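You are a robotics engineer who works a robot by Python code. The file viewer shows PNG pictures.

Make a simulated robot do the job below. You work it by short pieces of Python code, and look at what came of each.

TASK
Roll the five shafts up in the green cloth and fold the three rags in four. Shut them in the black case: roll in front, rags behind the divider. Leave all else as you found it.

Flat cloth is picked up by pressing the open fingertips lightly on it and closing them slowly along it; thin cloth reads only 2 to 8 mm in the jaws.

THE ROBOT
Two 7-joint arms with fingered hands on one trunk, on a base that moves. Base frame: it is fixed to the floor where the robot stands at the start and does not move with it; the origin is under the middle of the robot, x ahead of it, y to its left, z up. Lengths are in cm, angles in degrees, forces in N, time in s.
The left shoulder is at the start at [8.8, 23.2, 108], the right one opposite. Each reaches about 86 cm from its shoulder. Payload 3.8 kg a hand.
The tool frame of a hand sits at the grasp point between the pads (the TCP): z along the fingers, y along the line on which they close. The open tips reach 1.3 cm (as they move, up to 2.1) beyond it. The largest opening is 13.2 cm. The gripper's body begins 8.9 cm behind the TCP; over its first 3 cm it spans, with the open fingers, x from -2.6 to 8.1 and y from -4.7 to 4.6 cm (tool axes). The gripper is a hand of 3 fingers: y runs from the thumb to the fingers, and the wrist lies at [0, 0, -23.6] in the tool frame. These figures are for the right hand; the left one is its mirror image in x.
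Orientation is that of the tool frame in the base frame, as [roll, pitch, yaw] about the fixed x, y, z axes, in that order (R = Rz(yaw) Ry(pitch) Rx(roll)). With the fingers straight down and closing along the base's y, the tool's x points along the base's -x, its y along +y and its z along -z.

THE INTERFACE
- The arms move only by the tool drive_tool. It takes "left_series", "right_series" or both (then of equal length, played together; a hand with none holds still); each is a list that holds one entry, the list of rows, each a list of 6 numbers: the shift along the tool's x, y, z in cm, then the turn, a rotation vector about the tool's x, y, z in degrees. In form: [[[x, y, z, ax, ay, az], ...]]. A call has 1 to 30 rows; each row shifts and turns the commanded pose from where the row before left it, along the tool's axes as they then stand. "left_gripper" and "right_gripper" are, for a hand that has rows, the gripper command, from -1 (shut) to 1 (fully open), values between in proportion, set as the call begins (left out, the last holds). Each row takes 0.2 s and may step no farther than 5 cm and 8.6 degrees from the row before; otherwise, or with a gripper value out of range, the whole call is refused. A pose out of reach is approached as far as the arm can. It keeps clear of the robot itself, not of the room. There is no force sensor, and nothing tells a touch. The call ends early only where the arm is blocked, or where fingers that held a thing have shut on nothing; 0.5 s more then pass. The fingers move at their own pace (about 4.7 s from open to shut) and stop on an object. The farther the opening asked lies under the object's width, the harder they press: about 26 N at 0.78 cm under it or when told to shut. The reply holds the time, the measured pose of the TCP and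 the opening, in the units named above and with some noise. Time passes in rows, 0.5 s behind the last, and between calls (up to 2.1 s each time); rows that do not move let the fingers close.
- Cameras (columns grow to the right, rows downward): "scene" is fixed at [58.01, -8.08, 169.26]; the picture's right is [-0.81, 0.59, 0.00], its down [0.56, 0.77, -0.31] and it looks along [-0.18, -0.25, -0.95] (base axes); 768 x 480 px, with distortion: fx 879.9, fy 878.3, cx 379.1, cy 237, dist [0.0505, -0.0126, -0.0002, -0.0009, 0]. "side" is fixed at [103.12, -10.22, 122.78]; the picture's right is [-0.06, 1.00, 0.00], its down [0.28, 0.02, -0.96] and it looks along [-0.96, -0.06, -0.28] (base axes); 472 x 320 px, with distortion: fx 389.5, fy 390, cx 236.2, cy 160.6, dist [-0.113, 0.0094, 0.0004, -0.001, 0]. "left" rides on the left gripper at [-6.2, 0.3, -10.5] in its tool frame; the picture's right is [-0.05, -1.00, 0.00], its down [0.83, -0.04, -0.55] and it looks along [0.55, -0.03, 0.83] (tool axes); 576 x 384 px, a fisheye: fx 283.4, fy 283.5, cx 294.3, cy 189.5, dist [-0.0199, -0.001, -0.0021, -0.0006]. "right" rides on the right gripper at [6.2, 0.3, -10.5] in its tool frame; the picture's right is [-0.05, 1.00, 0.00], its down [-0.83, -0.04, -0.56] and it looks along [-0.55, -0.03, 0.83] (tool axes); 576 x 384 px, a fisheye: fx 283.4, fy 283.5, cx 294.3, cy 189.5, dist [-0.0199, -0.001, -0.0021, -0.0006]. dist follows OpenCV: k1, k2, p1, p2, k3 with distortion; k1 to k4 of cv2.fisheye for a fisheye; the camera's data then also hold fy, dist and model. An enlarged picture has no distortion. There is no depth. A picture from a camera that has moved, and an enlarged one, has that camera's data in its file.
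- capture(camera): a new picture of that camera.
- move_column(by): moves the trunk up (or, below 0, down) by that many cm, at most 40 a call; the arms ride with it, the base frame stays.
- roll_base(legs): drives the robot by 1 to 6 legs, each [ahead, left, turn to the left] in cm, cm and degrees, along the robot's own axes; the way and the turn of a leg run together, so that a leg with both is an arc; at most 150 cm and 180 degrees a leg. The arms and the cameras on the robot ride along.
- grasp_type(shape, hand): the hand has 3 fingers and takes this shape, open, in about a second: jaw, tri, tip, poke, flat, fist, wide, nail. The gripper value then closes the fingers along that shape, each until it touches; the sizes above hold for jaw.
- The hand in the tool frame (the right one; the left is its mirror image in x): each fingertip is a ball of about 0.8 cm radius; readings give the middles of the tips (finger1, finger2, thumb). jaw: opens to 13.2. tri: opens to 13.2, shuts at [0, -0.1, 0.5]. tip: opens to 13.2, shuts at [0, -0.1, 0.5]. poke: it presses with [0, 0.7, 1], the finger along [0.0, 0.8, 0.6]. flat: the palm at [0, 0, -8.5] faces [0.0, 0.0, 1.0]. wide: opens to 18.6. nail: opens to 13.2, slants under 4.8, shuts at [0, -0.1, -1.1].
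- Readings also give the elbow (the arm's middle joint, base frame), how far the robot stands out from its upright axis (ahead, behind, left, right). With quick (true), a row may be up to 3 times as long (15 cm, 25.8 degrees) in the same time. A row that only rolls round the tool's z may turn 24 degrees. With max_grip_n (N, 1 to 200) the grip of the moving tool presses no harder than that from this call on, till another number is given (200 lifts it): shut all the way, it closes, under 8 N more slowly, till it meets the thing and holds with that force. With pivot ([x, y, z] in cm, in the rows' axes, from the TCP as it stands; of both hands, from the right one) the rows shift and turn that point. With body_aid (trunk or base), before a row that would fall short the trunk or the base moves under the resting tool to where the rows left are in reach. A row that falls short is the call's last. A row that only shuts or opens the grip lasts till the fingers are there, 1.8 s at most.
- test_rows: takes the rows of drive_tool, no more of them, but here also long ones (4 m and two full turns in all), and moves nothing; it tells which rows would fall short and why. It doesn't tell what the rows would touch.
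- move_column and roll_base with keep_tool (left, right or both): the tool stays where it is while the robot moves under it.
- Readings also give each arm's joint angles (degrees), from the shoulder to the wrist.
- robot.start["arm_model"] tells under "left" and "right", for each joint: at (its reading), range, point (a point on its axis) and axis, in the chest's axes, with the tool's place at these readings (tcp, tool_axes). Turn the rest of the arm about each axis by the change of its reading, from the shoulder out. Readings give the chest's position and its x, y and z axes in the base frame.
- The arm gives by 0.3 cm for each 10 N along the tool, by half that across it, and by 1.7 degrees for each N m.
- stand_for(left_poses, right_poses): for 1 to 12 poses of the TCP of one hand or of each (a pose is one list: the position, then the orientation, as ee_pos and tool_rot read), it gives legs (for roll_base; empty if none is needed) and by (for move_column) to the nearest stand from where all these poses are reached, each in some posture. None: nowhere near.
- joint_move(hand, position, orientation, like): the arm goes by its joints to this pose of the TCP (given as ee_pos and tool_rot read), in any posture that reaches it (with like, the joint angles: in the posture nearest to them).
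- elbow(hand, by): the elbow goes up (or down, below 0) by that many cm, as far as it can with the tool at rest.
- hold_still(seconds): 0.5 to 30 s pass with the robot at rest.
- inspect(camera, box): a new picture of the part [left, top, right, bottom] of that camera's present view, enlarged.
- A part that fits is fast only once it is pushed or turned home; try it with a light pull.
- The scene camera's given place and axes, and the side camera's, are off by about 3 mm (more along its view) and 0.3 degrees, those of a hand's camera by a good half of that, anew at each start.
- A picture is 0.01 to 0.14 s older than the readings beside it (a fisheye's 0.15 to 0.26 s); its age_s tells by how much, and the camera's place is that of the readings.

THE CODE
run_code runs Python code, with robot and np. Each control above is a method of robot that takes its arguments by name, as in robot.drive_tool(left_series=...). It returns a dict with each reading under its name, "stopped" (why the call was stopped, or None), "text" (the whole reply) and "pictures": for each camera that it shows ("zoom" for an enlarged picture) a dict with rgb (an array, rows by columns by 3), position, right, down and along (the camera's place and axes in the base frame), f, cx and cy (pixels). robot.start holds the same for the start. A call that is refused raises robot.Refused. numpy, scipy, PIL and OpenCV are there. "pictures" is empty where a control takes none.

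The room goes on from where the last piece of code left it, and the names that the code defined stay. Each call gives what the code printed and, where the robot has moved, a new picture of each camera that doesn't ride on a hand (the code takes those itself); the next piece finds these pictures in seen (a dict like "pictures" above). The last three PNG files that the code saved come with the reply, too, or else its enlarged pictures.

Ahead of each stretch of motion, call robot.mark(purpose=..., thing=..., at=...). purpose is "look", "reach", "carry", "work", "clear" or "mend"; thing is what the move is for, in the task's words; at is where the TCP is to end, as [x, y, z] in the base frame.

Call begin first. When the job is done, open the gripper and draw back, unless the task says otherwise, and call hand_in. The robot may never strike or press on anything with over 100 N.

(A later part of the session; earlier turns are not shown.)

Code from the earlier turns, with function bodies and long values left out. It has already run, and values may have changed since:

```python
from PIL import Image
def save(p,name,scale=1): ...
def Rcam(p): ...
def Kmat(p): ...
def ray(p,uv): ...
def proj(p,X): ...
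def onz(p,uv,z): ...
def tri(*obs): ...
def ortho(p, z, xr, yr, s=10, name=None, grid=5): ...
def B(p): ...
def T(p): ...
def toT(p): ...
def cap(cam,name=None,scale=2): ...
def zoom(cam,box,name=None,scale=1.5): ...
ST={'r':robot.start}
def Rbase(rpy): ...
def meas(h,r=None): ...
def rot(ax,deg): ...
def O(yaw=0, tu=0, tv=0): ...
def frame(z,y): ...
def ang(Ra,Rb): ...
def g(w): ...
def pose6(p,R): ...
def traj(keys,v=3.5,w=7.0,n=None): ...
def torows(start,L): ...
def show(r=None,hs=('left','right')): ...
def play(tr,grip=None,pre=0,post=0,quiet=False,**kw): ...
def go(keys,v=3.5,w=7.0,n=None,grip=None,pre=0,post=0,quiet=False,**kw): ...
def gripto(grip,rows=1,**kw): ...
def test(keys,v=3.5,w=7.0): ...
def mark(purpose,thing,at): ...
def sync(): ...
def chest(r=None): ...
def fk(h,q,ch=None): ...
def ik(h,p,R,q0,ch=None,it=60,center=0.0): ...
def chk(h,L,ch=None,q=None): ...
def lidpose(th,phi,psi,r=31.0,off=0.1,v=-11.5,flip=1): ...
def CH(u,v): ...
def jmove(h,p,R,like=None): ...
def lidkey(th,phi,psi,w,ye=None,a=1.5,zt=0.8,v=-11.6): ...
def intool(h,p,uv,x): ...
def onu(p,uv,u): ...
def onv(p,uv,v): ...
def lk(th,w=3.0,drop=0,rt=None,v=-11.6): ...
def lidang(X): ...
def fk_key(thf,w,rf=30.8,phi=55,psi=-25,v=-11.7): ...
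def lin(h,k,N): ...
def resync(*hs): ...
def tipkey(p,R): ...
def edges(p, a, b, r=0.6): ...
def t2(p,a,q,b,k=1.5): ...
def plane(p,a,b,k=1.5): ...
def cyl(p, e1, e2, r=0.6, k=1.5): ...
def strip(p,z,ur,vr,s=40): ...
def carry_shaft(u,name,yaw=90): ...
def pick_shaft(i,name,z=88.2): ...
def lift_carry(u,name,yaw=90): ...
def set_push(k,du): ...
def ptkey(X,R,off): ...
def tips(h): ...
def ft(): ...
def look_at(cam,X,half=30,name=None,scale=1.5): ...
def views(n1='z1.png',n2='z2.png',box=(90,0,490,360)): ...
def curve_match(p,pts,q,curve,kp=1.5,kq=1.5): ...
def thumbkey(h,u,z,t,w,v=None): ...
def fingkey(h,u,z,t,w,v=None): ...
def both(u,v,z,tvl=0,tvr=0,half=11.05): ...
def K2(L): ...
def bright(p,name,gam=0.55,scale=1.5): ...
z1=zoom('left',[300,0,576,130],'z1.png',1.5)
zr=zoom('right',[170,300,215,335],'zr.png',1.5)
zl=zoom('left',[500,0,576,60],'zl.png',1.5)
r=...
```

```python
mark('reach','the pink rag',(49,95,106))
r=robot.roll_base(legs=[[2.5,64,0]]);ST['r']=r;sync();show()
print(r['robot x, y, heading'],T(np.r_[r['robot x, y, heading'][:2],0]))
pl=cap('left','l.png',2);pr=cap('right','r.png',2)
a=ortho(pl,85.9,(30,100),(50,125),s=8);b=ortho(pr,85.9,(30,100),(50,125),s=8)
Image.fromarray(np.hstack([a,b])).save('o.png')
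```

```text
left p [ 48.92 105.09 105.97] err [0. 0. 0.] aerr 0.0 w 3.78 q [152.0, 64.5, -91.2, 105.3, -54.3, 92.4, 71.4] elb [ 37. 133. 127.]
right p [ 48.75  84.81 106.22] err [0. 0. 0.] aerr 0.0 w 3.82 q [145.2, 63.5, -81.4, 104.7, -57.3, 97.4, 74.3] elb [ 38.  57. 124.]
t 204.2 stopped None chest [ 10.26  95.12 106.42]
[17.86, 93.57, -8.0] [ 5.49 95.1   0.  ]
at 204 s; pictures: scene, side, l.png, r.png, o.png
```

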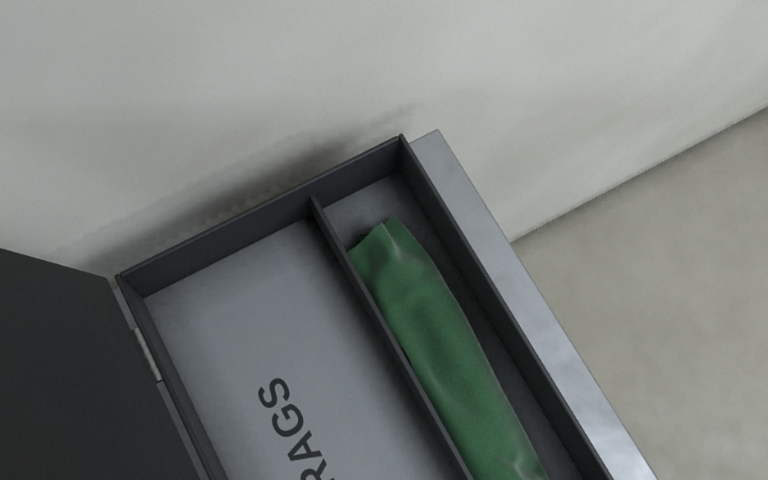

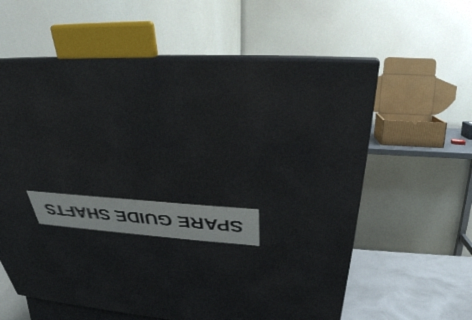

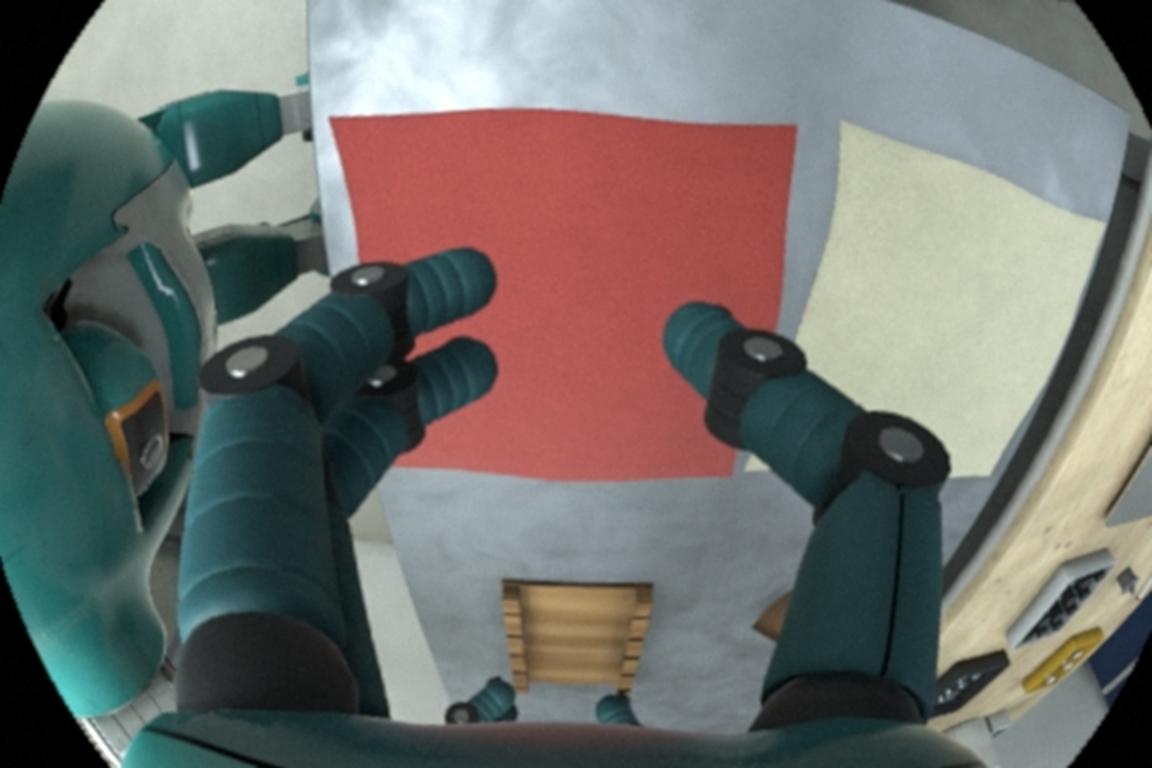

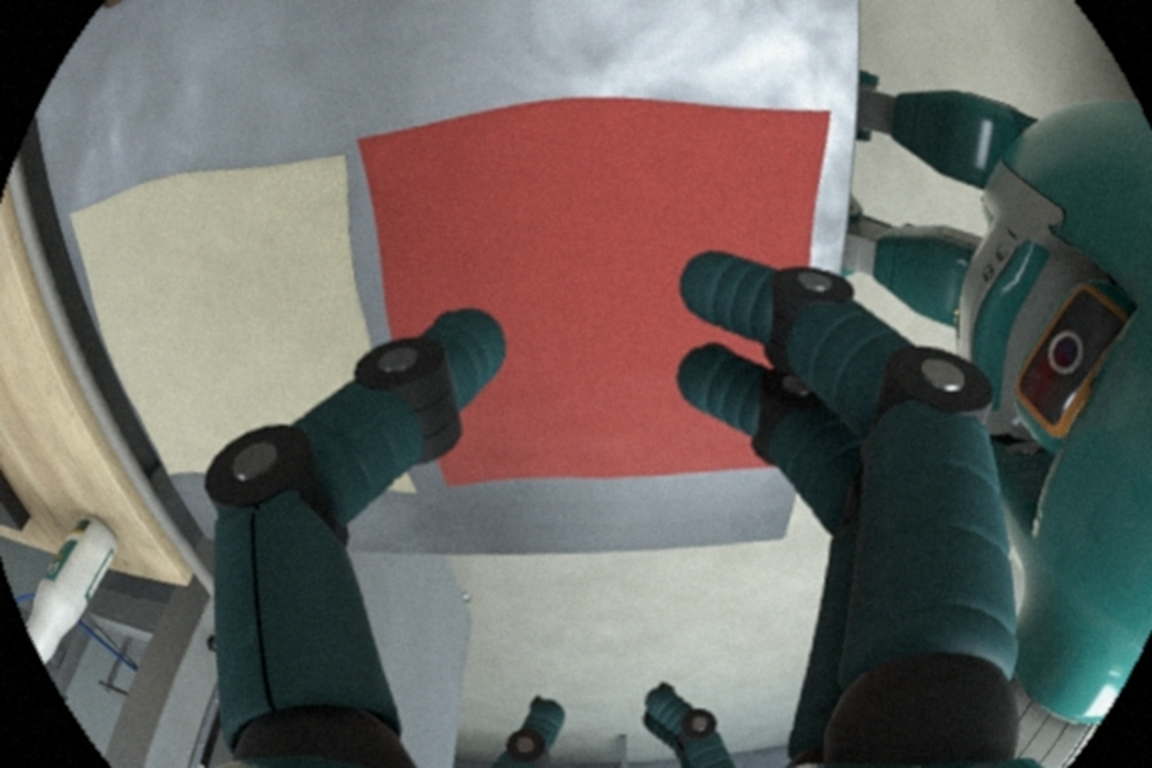

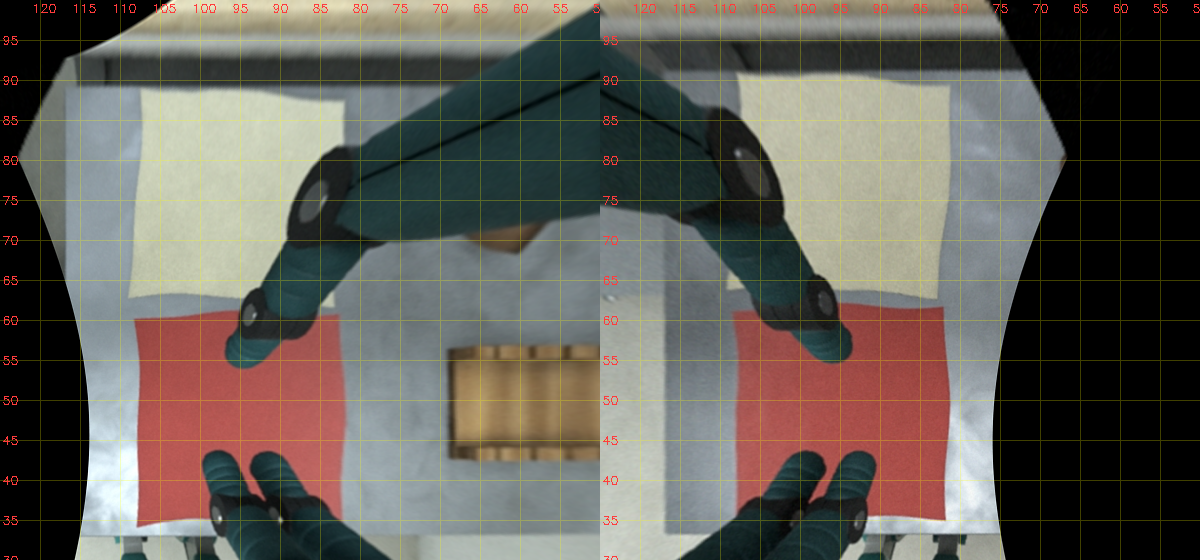

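```python
z1=zoom('right',[20,0,120,30],'z1.png',1.5)
z2=zoom('right',[150,50,210,110],'z2.png',1.5)
z3=zoom('left',[360,280,420,340],'z3.png',1.5)
```

```text
at 204 s; pictures: z1.png, z2.png, z3.png
```

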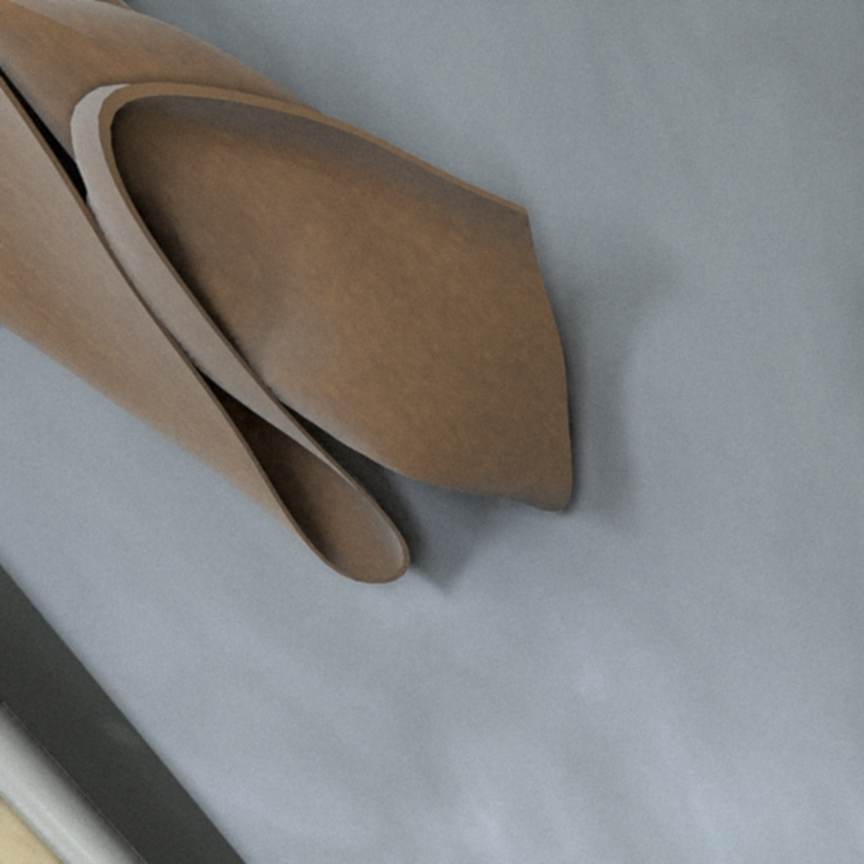

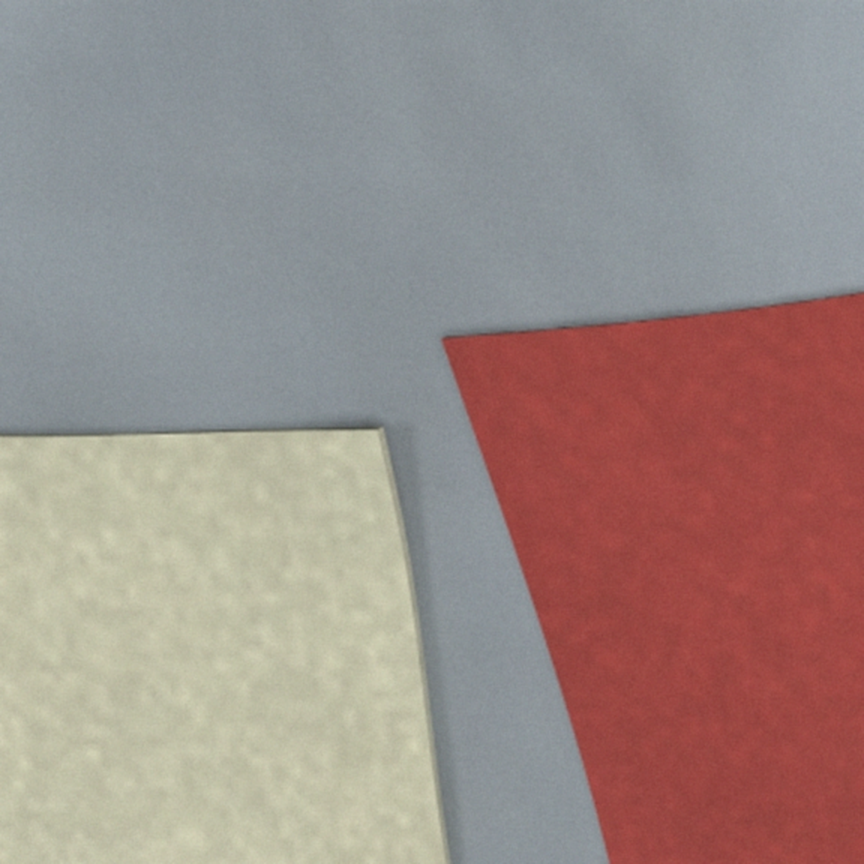

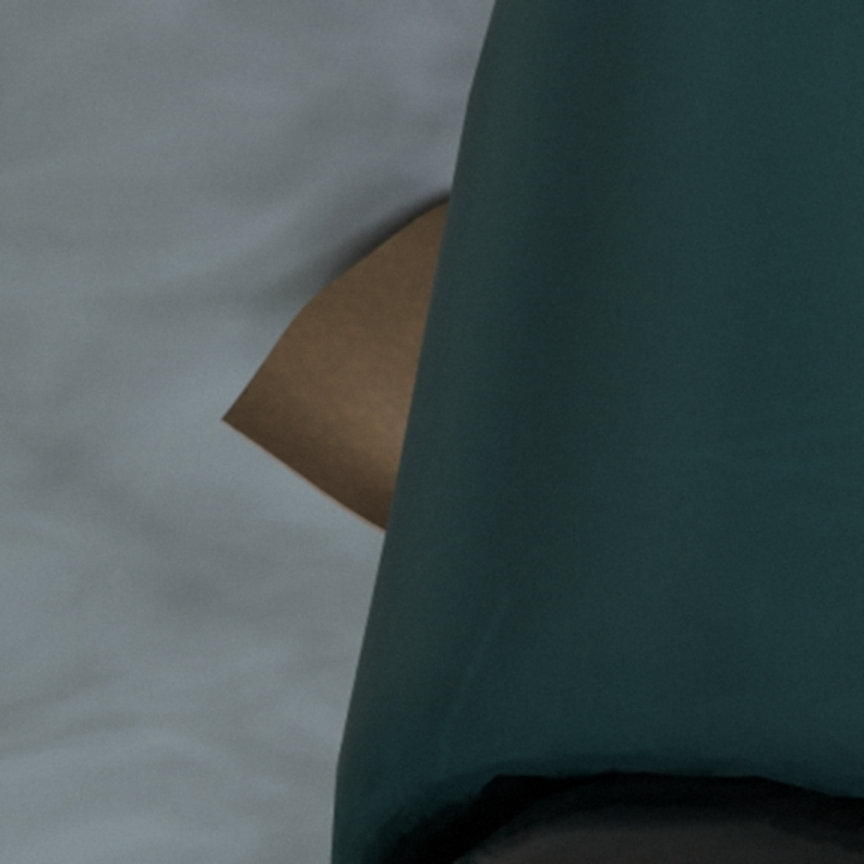

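```python
def omask(p,z,ur,vr,fn,s=20):
    im=ortho(p,z,ur,vr,s=s,grid=0).astype(float)
    return fn(im),im
red=lambda im:(im[...,0]>1.45*im[...,1])&(im[...,0]>60)
def uedges(p,z,ur,vs,fn,s=20):
    out=[]
    for v in vs:
        m,_=omask(p,z,ur,(v-0.25,v+0.25),fn,s); c=m.mean(1)>0.5
        i=np.where(c)[0]
        out.append((v,ur[1]-i.max()/s,ur[1]-i.min()/s) if len(i) else (v,np.nan,np.nan))
    return np.array(out)
def vedges(p,z,vr,us,fn,s=20):
    out=[]
    for u in us:
        m,_=omask(p,z,(u-.25,u+.25),vr,fn,s); c=m.mean(0)>0.5
        i=np.where(c)[0]
        out.append((u,vr[1]-i.max()/s,vr[1]-i.min()/s) if len(i) else (u,np.nan,np.nan))
    return np.array(out)
zl=zoom('left',[130,20,450,280],'zl.png');zr=zoom('right',[140,10,460,280],'zr.png')
for p,z,vs in ((zl,85.95,[107.5,106,104,102,100,86,84]),(zr,86.2,[82.7,84,86,88,90,104,106,107.5])):
    e=uedges(p,z,(30,66),vs,red);print(np.c_[e,(e[:,1]+e[:,2])/2,e[:,2]-e[:,1]].round(2))
    print(vedges(p,z,(76,114),[46,48,50,52],red).round(2))
```

```text
[[107.5   34.3   60.25  47.28  25.95]
 [106.    34.65  60.3   47.47  25.65]
 [104.    35.    60.4   47.7   25.4 ]
 [102.    35.25  60.55  47.9   25.3 ]
 [100.    35.3   60.8   48.05  25.5 ]
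 [ 86.    38.15  59.45  48.8   21.3 ]
 [ 84.    36.65  60.65  48.65  24.  ]]
[[ 46.    82.   107.8 ]
 [ 48.    81.9  107.75]
 [ 50.    81.95 107.65]
 [ 52.    82.05 107.55]]
[[ 82.7   35.15  61.45  48.3   26.3 ]
 [ 84.    35.3   61.4   48.35  26.1 ]
 [ 86.    35.55  61.3   48.42  25.75]
 [ 88.    35.7   61.35  48.53  25.65]
 [ 90.    35.7   61.55  48.62  25.85]
 [104.    39.1   59.35  49.22  20.25]
 [106.    37.55  61.    49.28  23.45]
 [107.5   36.1   60.95  48.53  24.85]]
[[ 46.    81.55 107.8 ]
 [ 48.    81.4  107.75]
 [ 50.    81.35 107.7 ]
 [ 52.    81.45 107.55]]
at 204 s; pictures: zl.png, zr.png
```

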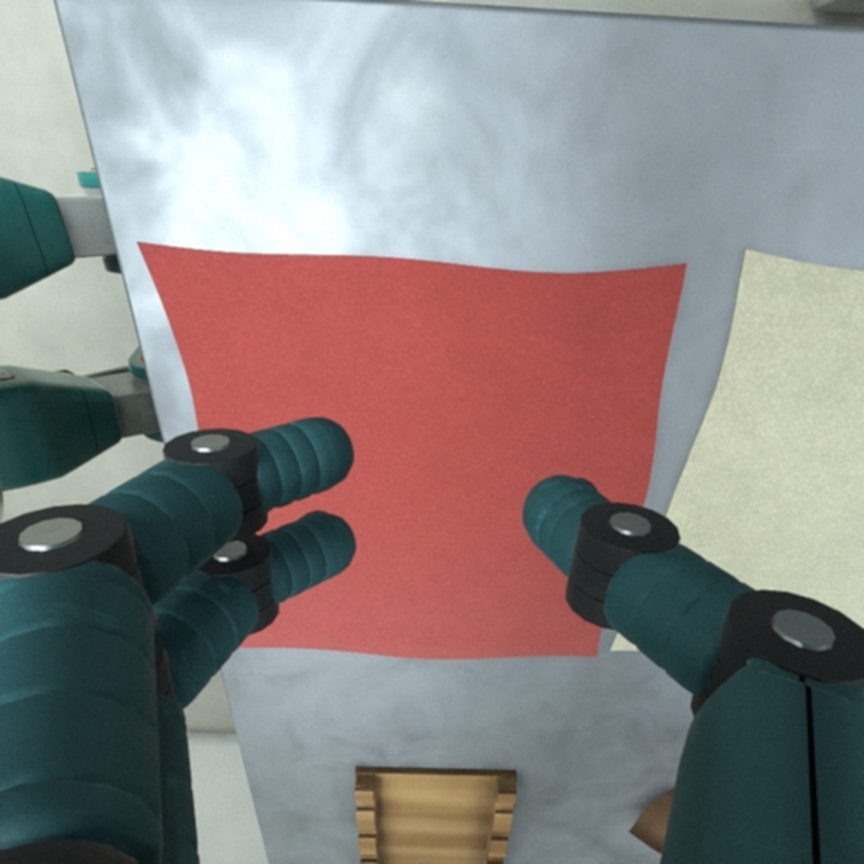

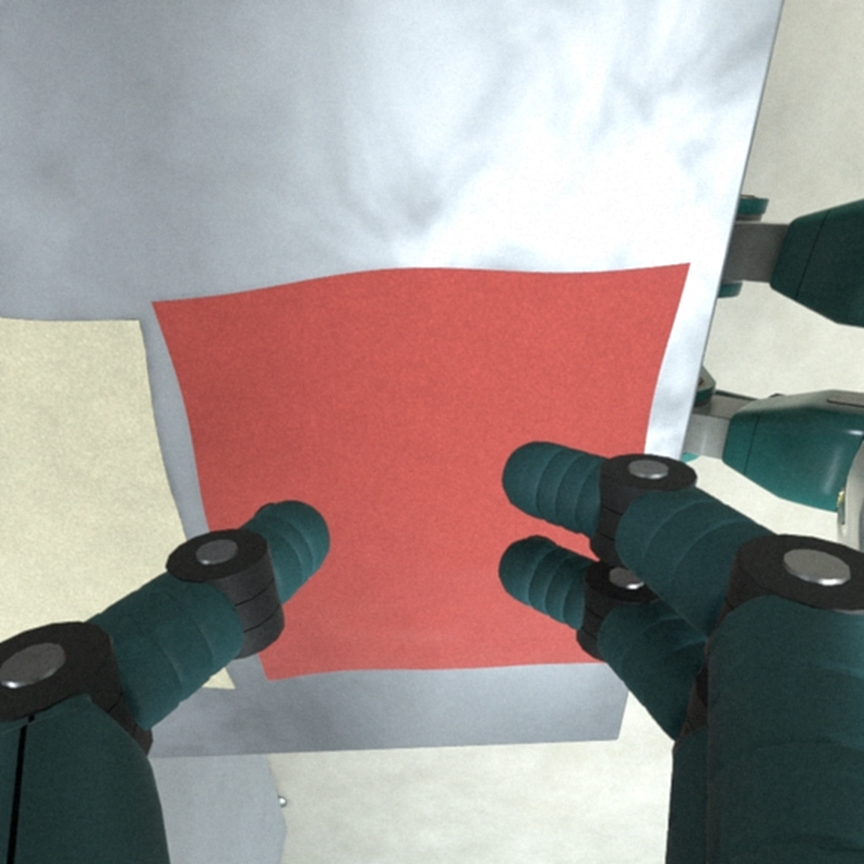

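```python
mark('reach','the red rag',(48.1,94.6,87.2))
go({'left':[((47.85,104.9,89.3),O(90))],'right':[((48.4,84.3,89.5),O(90))]},v=3.0)
zl=zoom('left',[60,0,520,300],'zl.png');zr=zoom('right',[60,0,520,300],'zr.png')
for p,z,vs in ((zl,85.95,[107.5,106,105,104]),(zr,86.2,[82.7,84,85,86])):
    e=uedges(p,z,(30,66),vs,red);print(np.c_[e,(e[:,1]+e[:,2])/2,e[:,2]-e[:,1]].round(2))
    print(vedges(p,z,(76,114),[48],red).round(2))
```

```text
left p [ 47.82 104.98  89.27] err [-0.03  0.08 -0.03] aerr 0.3 w 3.78 q [138.6, 62.9, -99.7, 120.8, -71.4, 72.4, 81.2] elb [ 41. 133. 121.]
right p [48.4  84.33 89.41] err [-0.    0.03 -0.09] aerr 0.2 w 3.82 q [130.4, 63.8, -89.8, 119.5, -74.4, 79.1, 80.8] elb [ 41.  56. 118.]
t 205.8 stopped None chest [ 10.26  95.19 106.44]
[[107.5   34.45  59.9   47.18  25.45]
 [106.    34.8   59.95  47.38  25.15]
 [105.    34.95  60.    47.48  25.05]
 [104.    35.1   60.    47.55  24.9 ]]
[[ 48.    83.35 107.95]]
[[82.7  35.05 61.5  48.28 26.45]
 [84.   35.2  61.4  48.3  26.2 ]
 [85.   35.3  61.35 48.32 26.05]
 [86.   35.45 61.3  48.38 25.85]]
[[ 48.    81.55 107.2 ]]
at 206 s; pictures: scene, side, zl.png, zr.png
```

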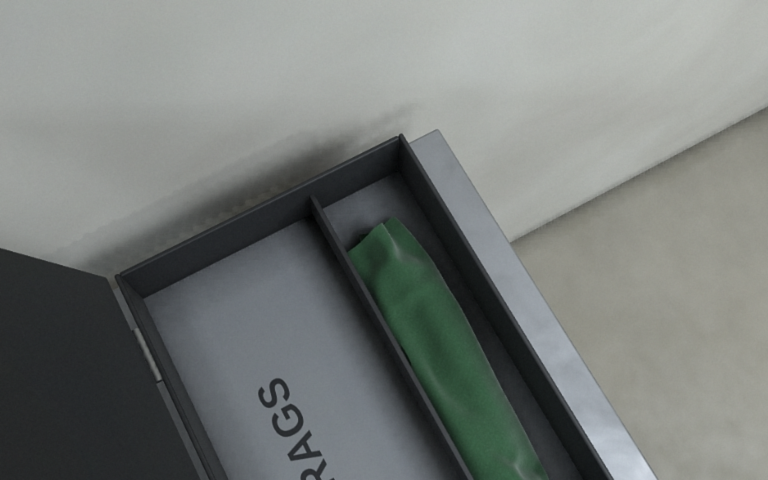

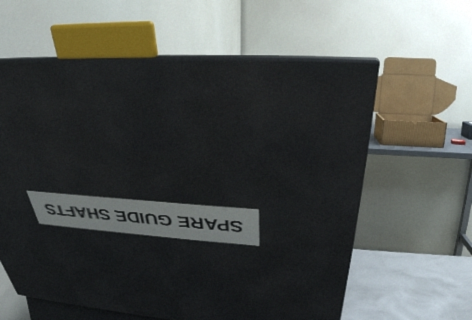

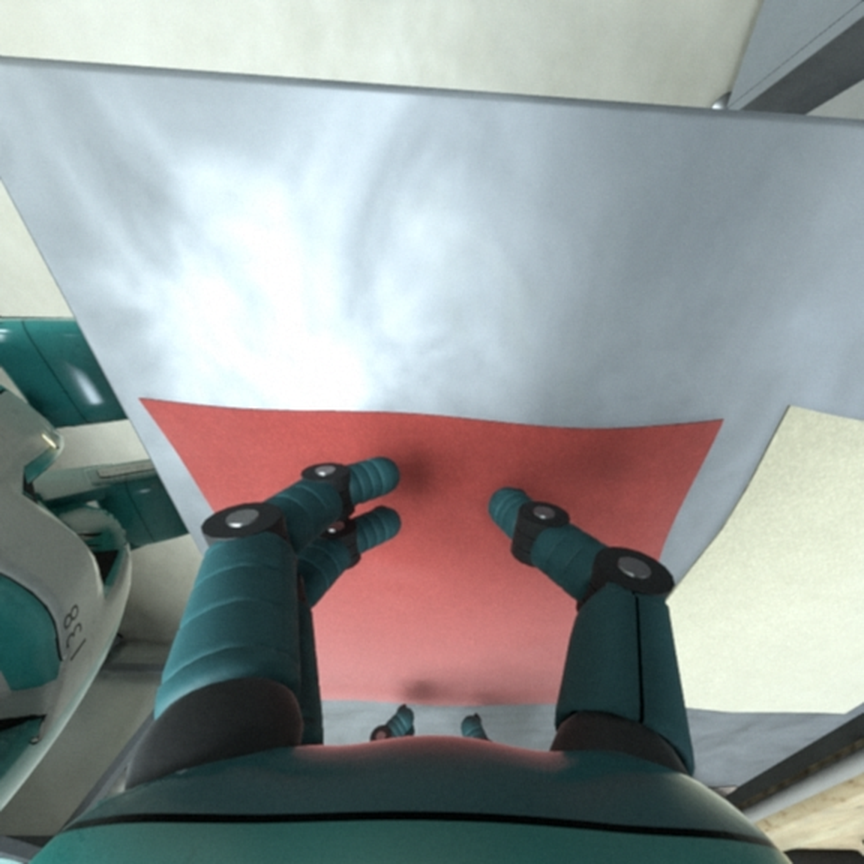

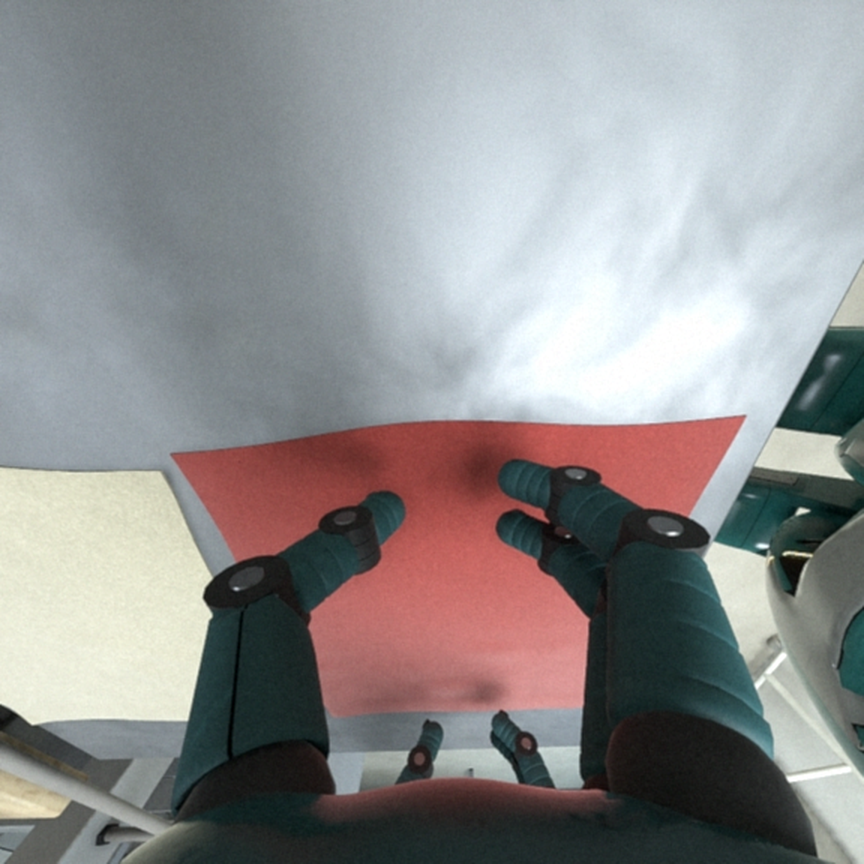

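```python
go({'left':[((47.75,104.9,87.1),O(90))],'right':[((48.33,84.3,87.3),O(90))]},v=0.6)
print(ST['r']['left_fingertips'],ST['r']['right_fingertips'])
```

```text
left p [ 47.74 104.93  87.27] err [-0.01  0.03  0.17] aerr 0.2 w 3.78 q [136.4, 62.0, -100.7, 121.4, -74.2, 70.5, 82.9] elb [ 41. 133. 120.]
right p [48.32 84.39 87.44] err [-0.01  0.09  0.14] aerr 0.2 w 3.85 q [128.2, 63.1, -90.7, 120.2, -77.0, 77.4, 81.8] elb [ 41.  56. 117.]
t 207.1 stopped None chest [ 10.22  95.2  106.45]
[[-1.26, 2.57, 0.55], [1.27, 2.57, 0.44], [-0.04, -2.78, 0.41]] [[1.19, 2.61, 0.49], [-1.19, 2.61, 0.45], [0.02, -2.77, 0.37]]
at 207 s; pictures: scene, side
```

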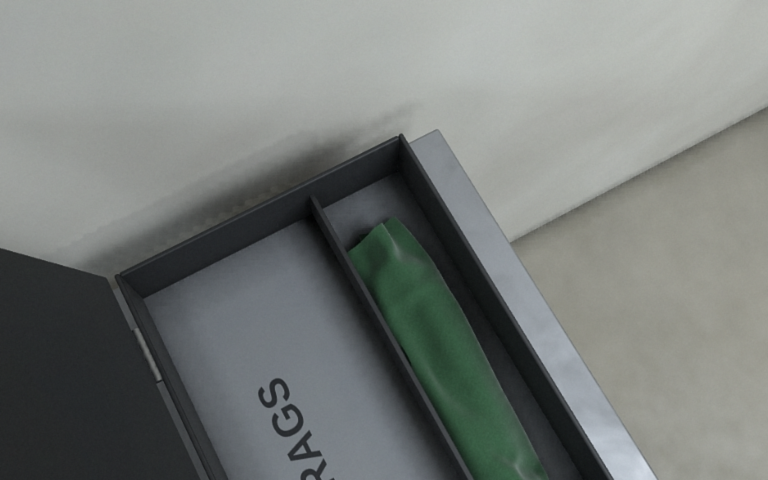

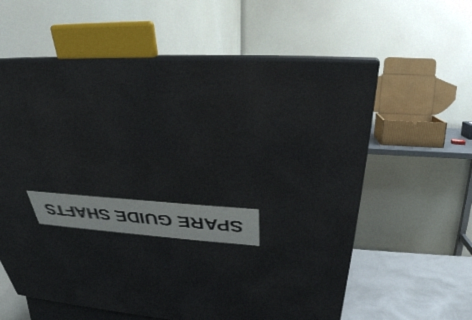

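```python
mark('work','the red rag',(48.1,94.6,87.2))
gripto({'left':0,'right':0},rows=10,max_grip_n=6)
print(ST['r']['left_fingertips'],ST['r']['right_fingertips'])
zl=zoom('left',[60,0,520,300],'zl.png');zr=zoom('right',[60,0,520,300],'zr.png')
for p,z,vs,h in ((zl,85.5,[107.5,106,105],'left'),(zr,86.3,[82.7,84,85],'right')):
    e=uedges(p,z,(30,66),vs,red);print(np.c_[e,(e[:,1]+e[:,2])/2,e[:,2]-e[:,1]].round(2))
```

```text
left p [ 47.75 104.87  87.32] err [ 0.   -0.03  0.22] aerr 0.3 w 0.0 q [136.5, 62.0, -100.6, 121.5, -74.2, 70.5, 82.9] elb [ 41. 133. 120.]
right p [48.37 84.46 87.46] err [0.04 0.16 0.16] aerr 0.4 w 0.0 q [128.3, 63.2, -90.6, 120.4, -77.3, 77.2, 81.9] elb [ 41.  56. 117.]
t 211.4 stopped None chest [ 10.22  95.19 106.44]
[[-1.24, 0.52, 0.47], [1.24, 0.57, 0.61], [0.0, -0.81, 0.38]] [[1.24, 0.48, 0.5], [-1.19, 0.49, 0.47], [0.05, -0.87, 0.43]]
[[107.5   37.4   57.75  47.58  20.35]
 [106.    37.65  57.95  47.8   20.3 ]
 [105.    37.8   58.    47.9   20.2 ]]
[[82.7  37.65 59.3  48.47 21.65]
 [84.   37.75 59.2  48.48 21.45]
 [85.   37.85 59.15 48.5  21.3 ]]
at 211 s; pictures: scene, side, zl.png, zr.png
```

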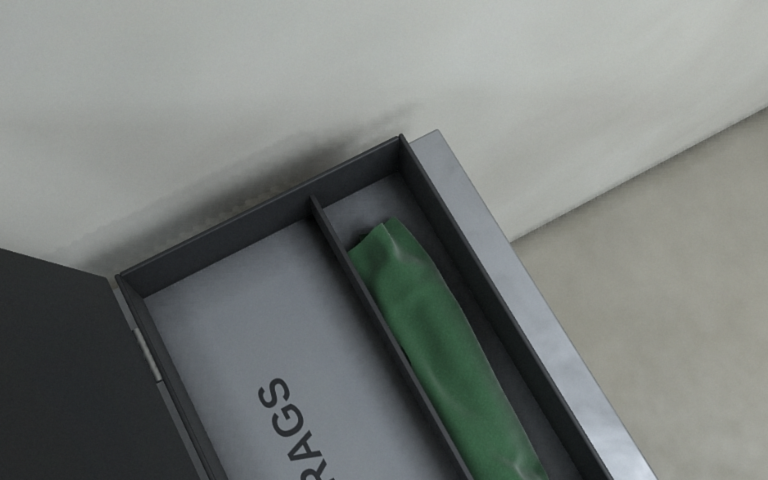

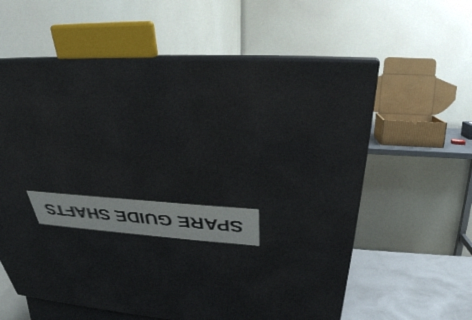

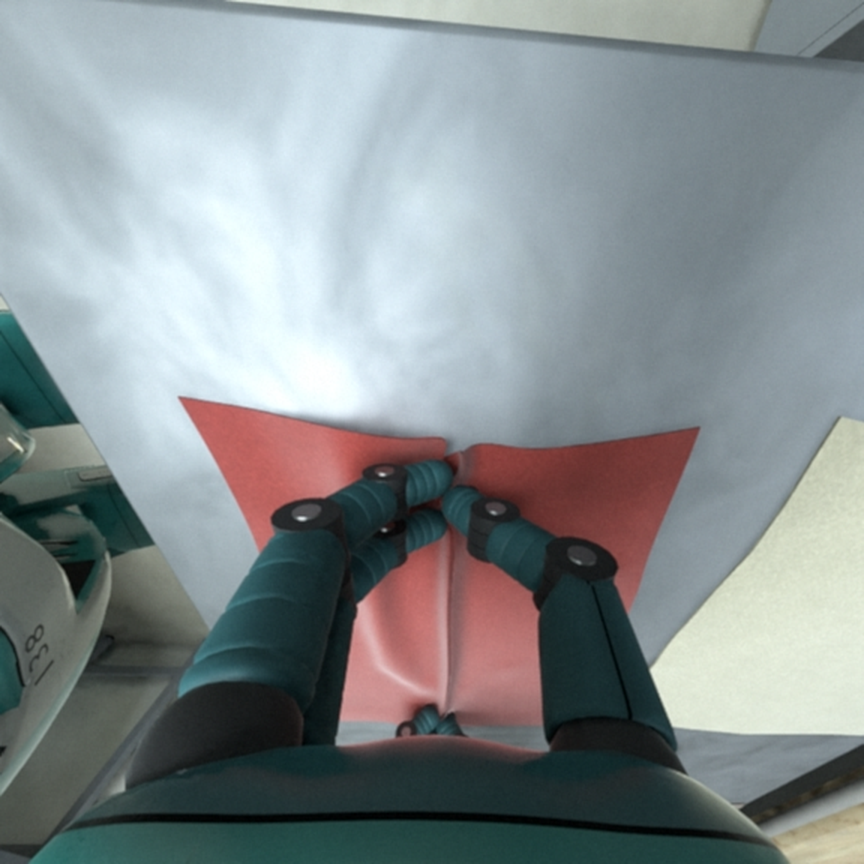

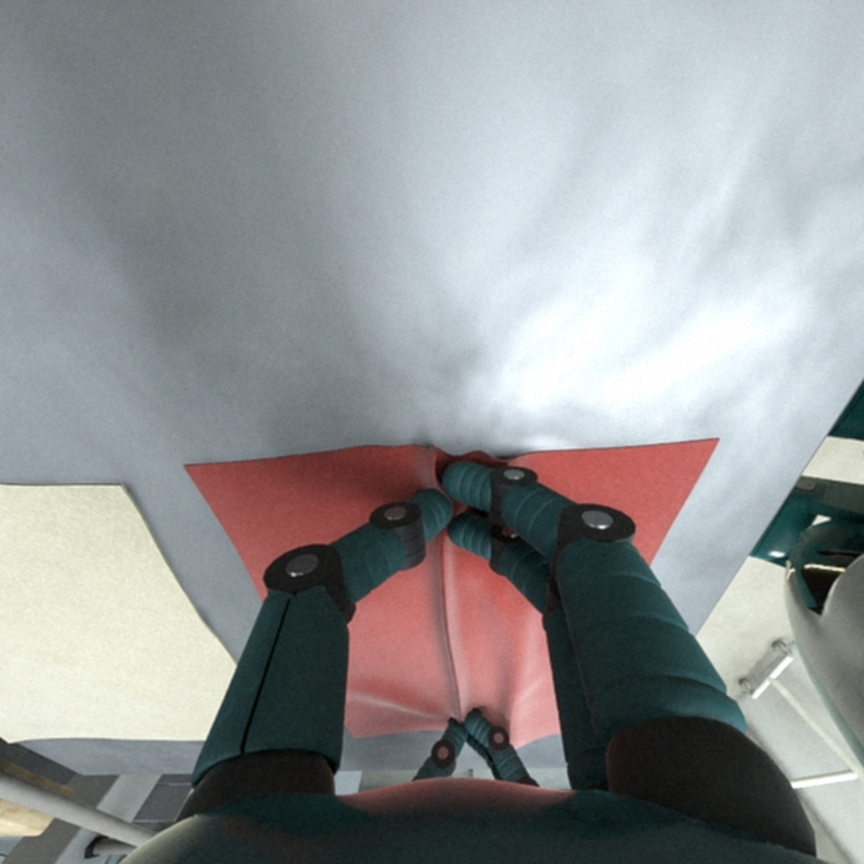

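```python
zl=zoom('left',[240,90,370,220],'zl.png');zr=zoom('right',[225,90,355,220],'zr.png')
z3=zoom('right',[230,200,370,370],'z3.png')
```

```text
at 211 s; pictures: zl.png, zr.png, z3.png
```

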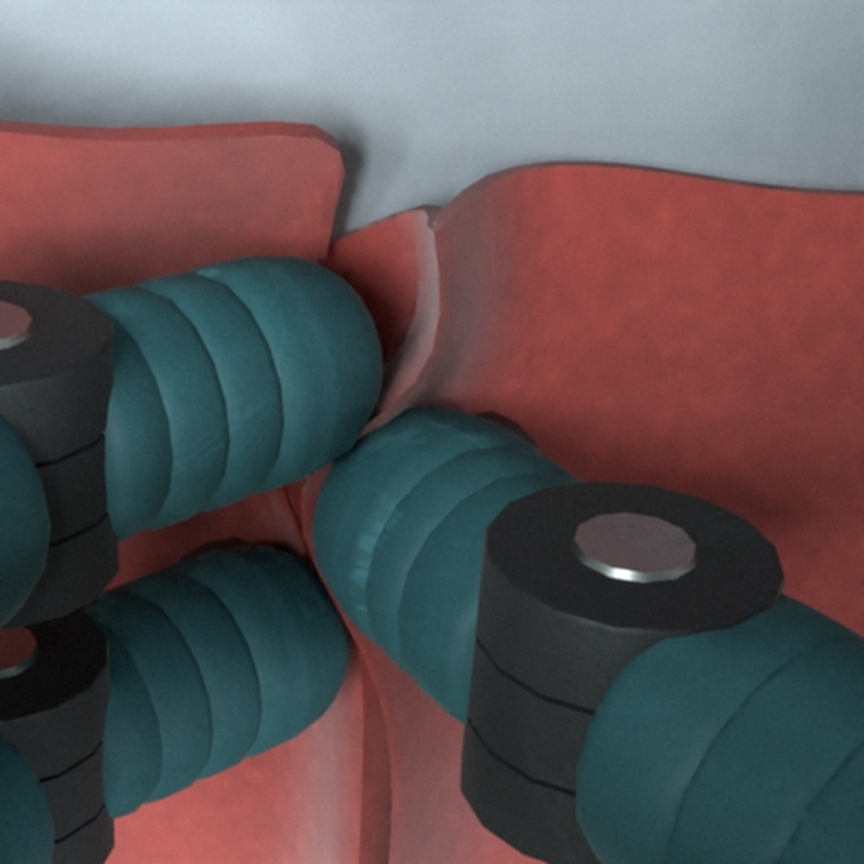

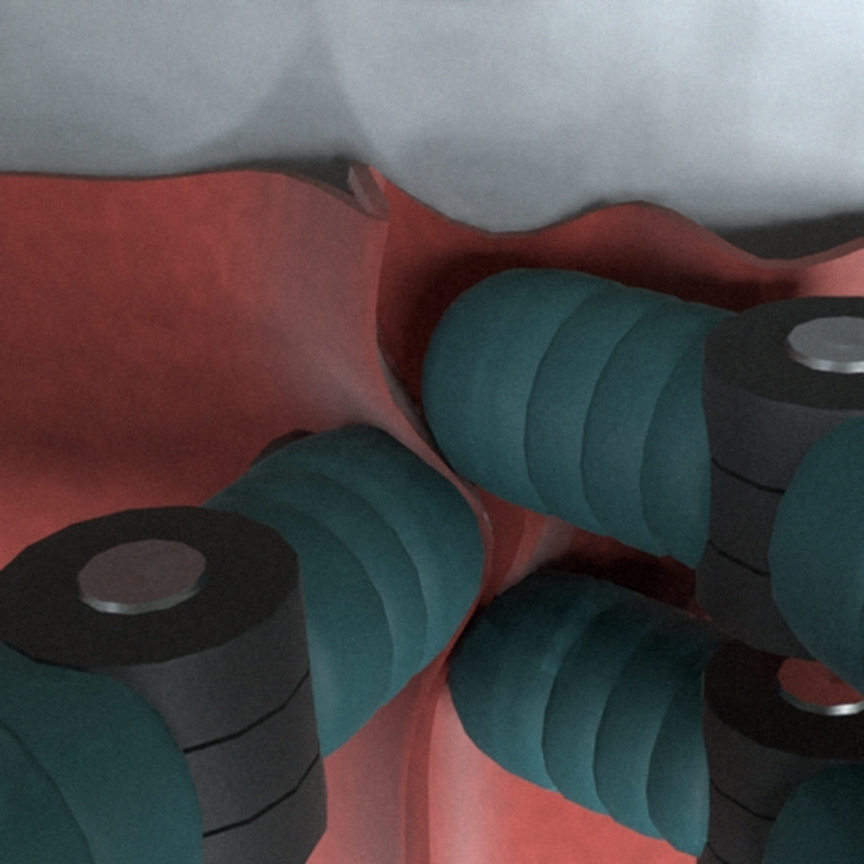

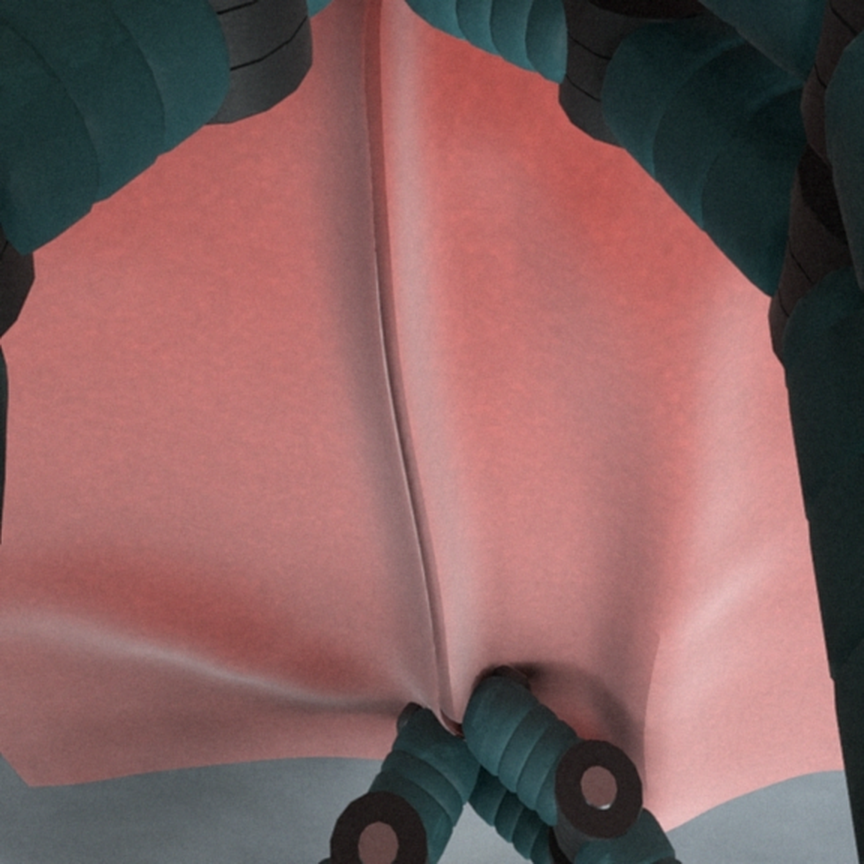

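```python
mark('work','the red rag',(48.1,94.6,100.5))
go({'left':[((47.75,104.95,91.5),O(90))],'right':[((48.33,84.25,91.7),O(90))]},v=0.9)
pl=cap('left','l.png',2);pr=cap('right','r.png',2)
```

```text
left p [ 47.75 104.99  91.48] err [ 0.    0.04 -0.02] aerr 0.2 w 0.0 q [139.8, 63.9, -97.4, 120.2, -68.8, 75.2, 80.7] elb [ 40. 133. 122.]
right p [48.36 84.38 91.7 ] err [0.03 0.13 0.  ] aerr 0.2 w 0.0 q [131.8, 64.5, -87.4, 118.9, -71.9, 81.7, 80.3] elb [ 40.  56. 119.]
t 212.8 stopped None chest [ 10.26  95.19 106.43]
at 213 s; pictures: scene, side, l.png, r.png
```

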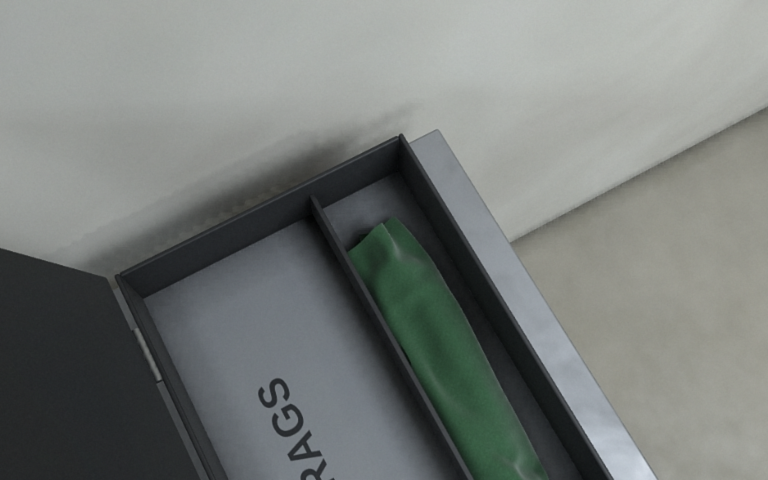

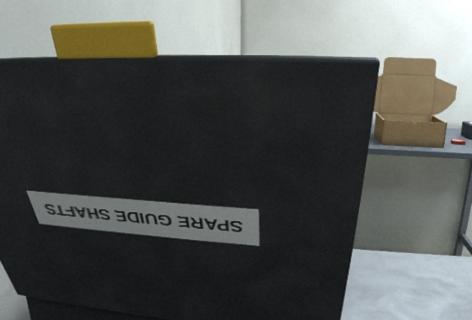

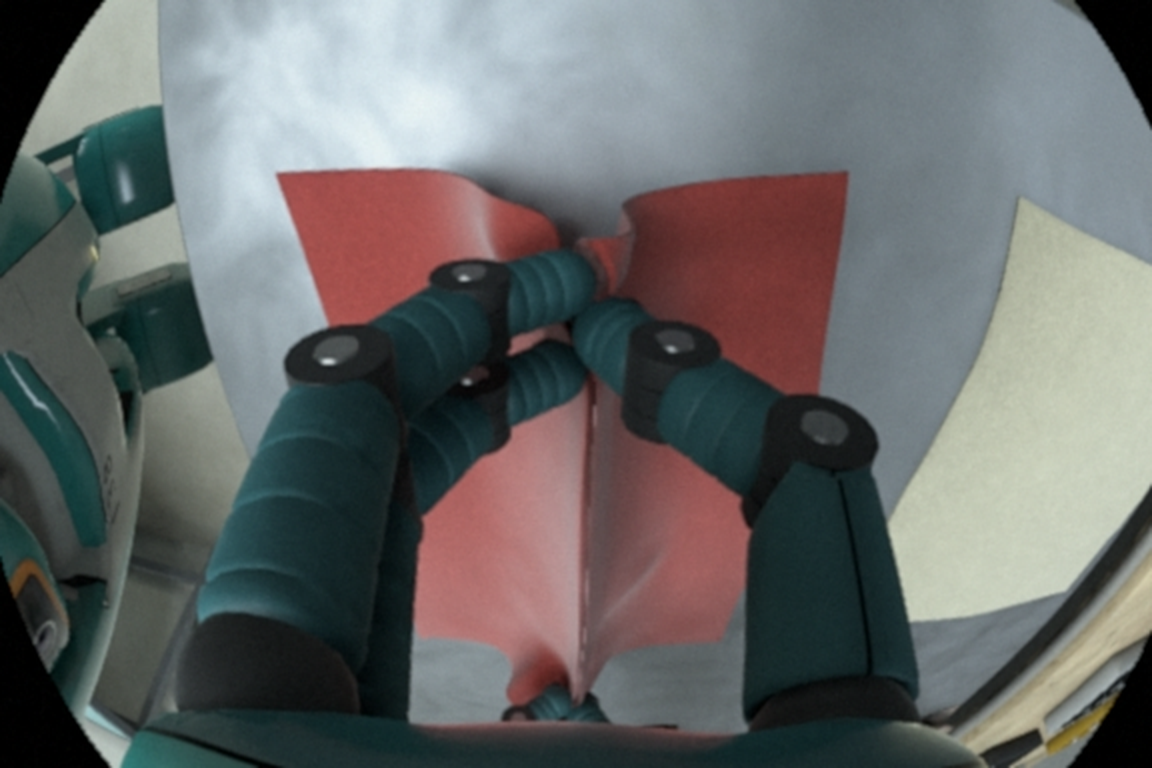

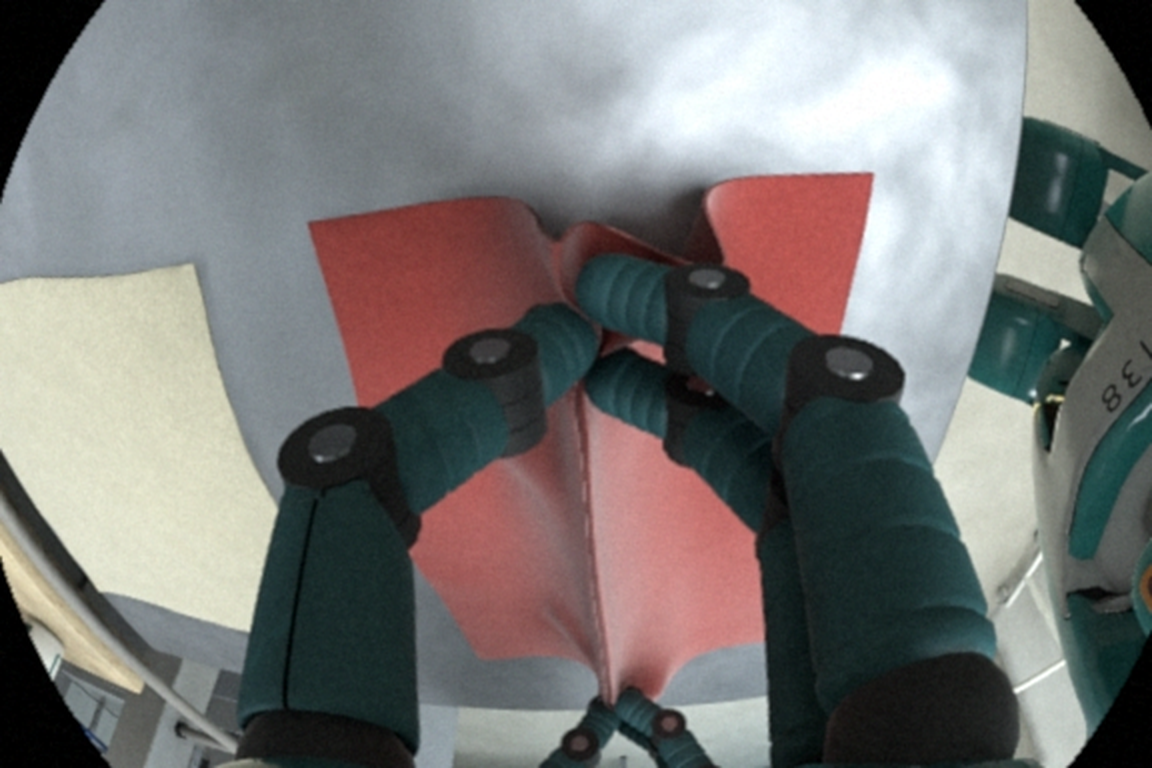

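```python
go({'left':[((49.5,105,97),O(90)),((53.0,105,100.3),O(90))],'right':[((49.9,84.2,97.2),O(90)),((53.3,84.2,100.5),O(90))]},v=1.6)
pl=cap('left','l.png',2);pr=cap('right','r.png',2)
```

```text
left p [ 52.99 105.   100.29] err [-0.01  0.   -0.01] aerr 0.2 w 0.0 q [144.8, 61.9, -93.6, 102.7, -60.7, 87.1, 68.7] elb [ 40. 132. 124.]
right p [ 53.31  84.35 100.47] err [ 0.01  0.15 -0.03] aerr 0.0 w 0.0 q [137.9, 62.0, -84.1, 101.9, -64.7, 92.5, 69.3] elb [ 40.  58. 121.]
t 214.6 stopped None chest [ 10.27  95.21 106.51]
at 215 s; pictures: scene, side, l.png, r.png
```

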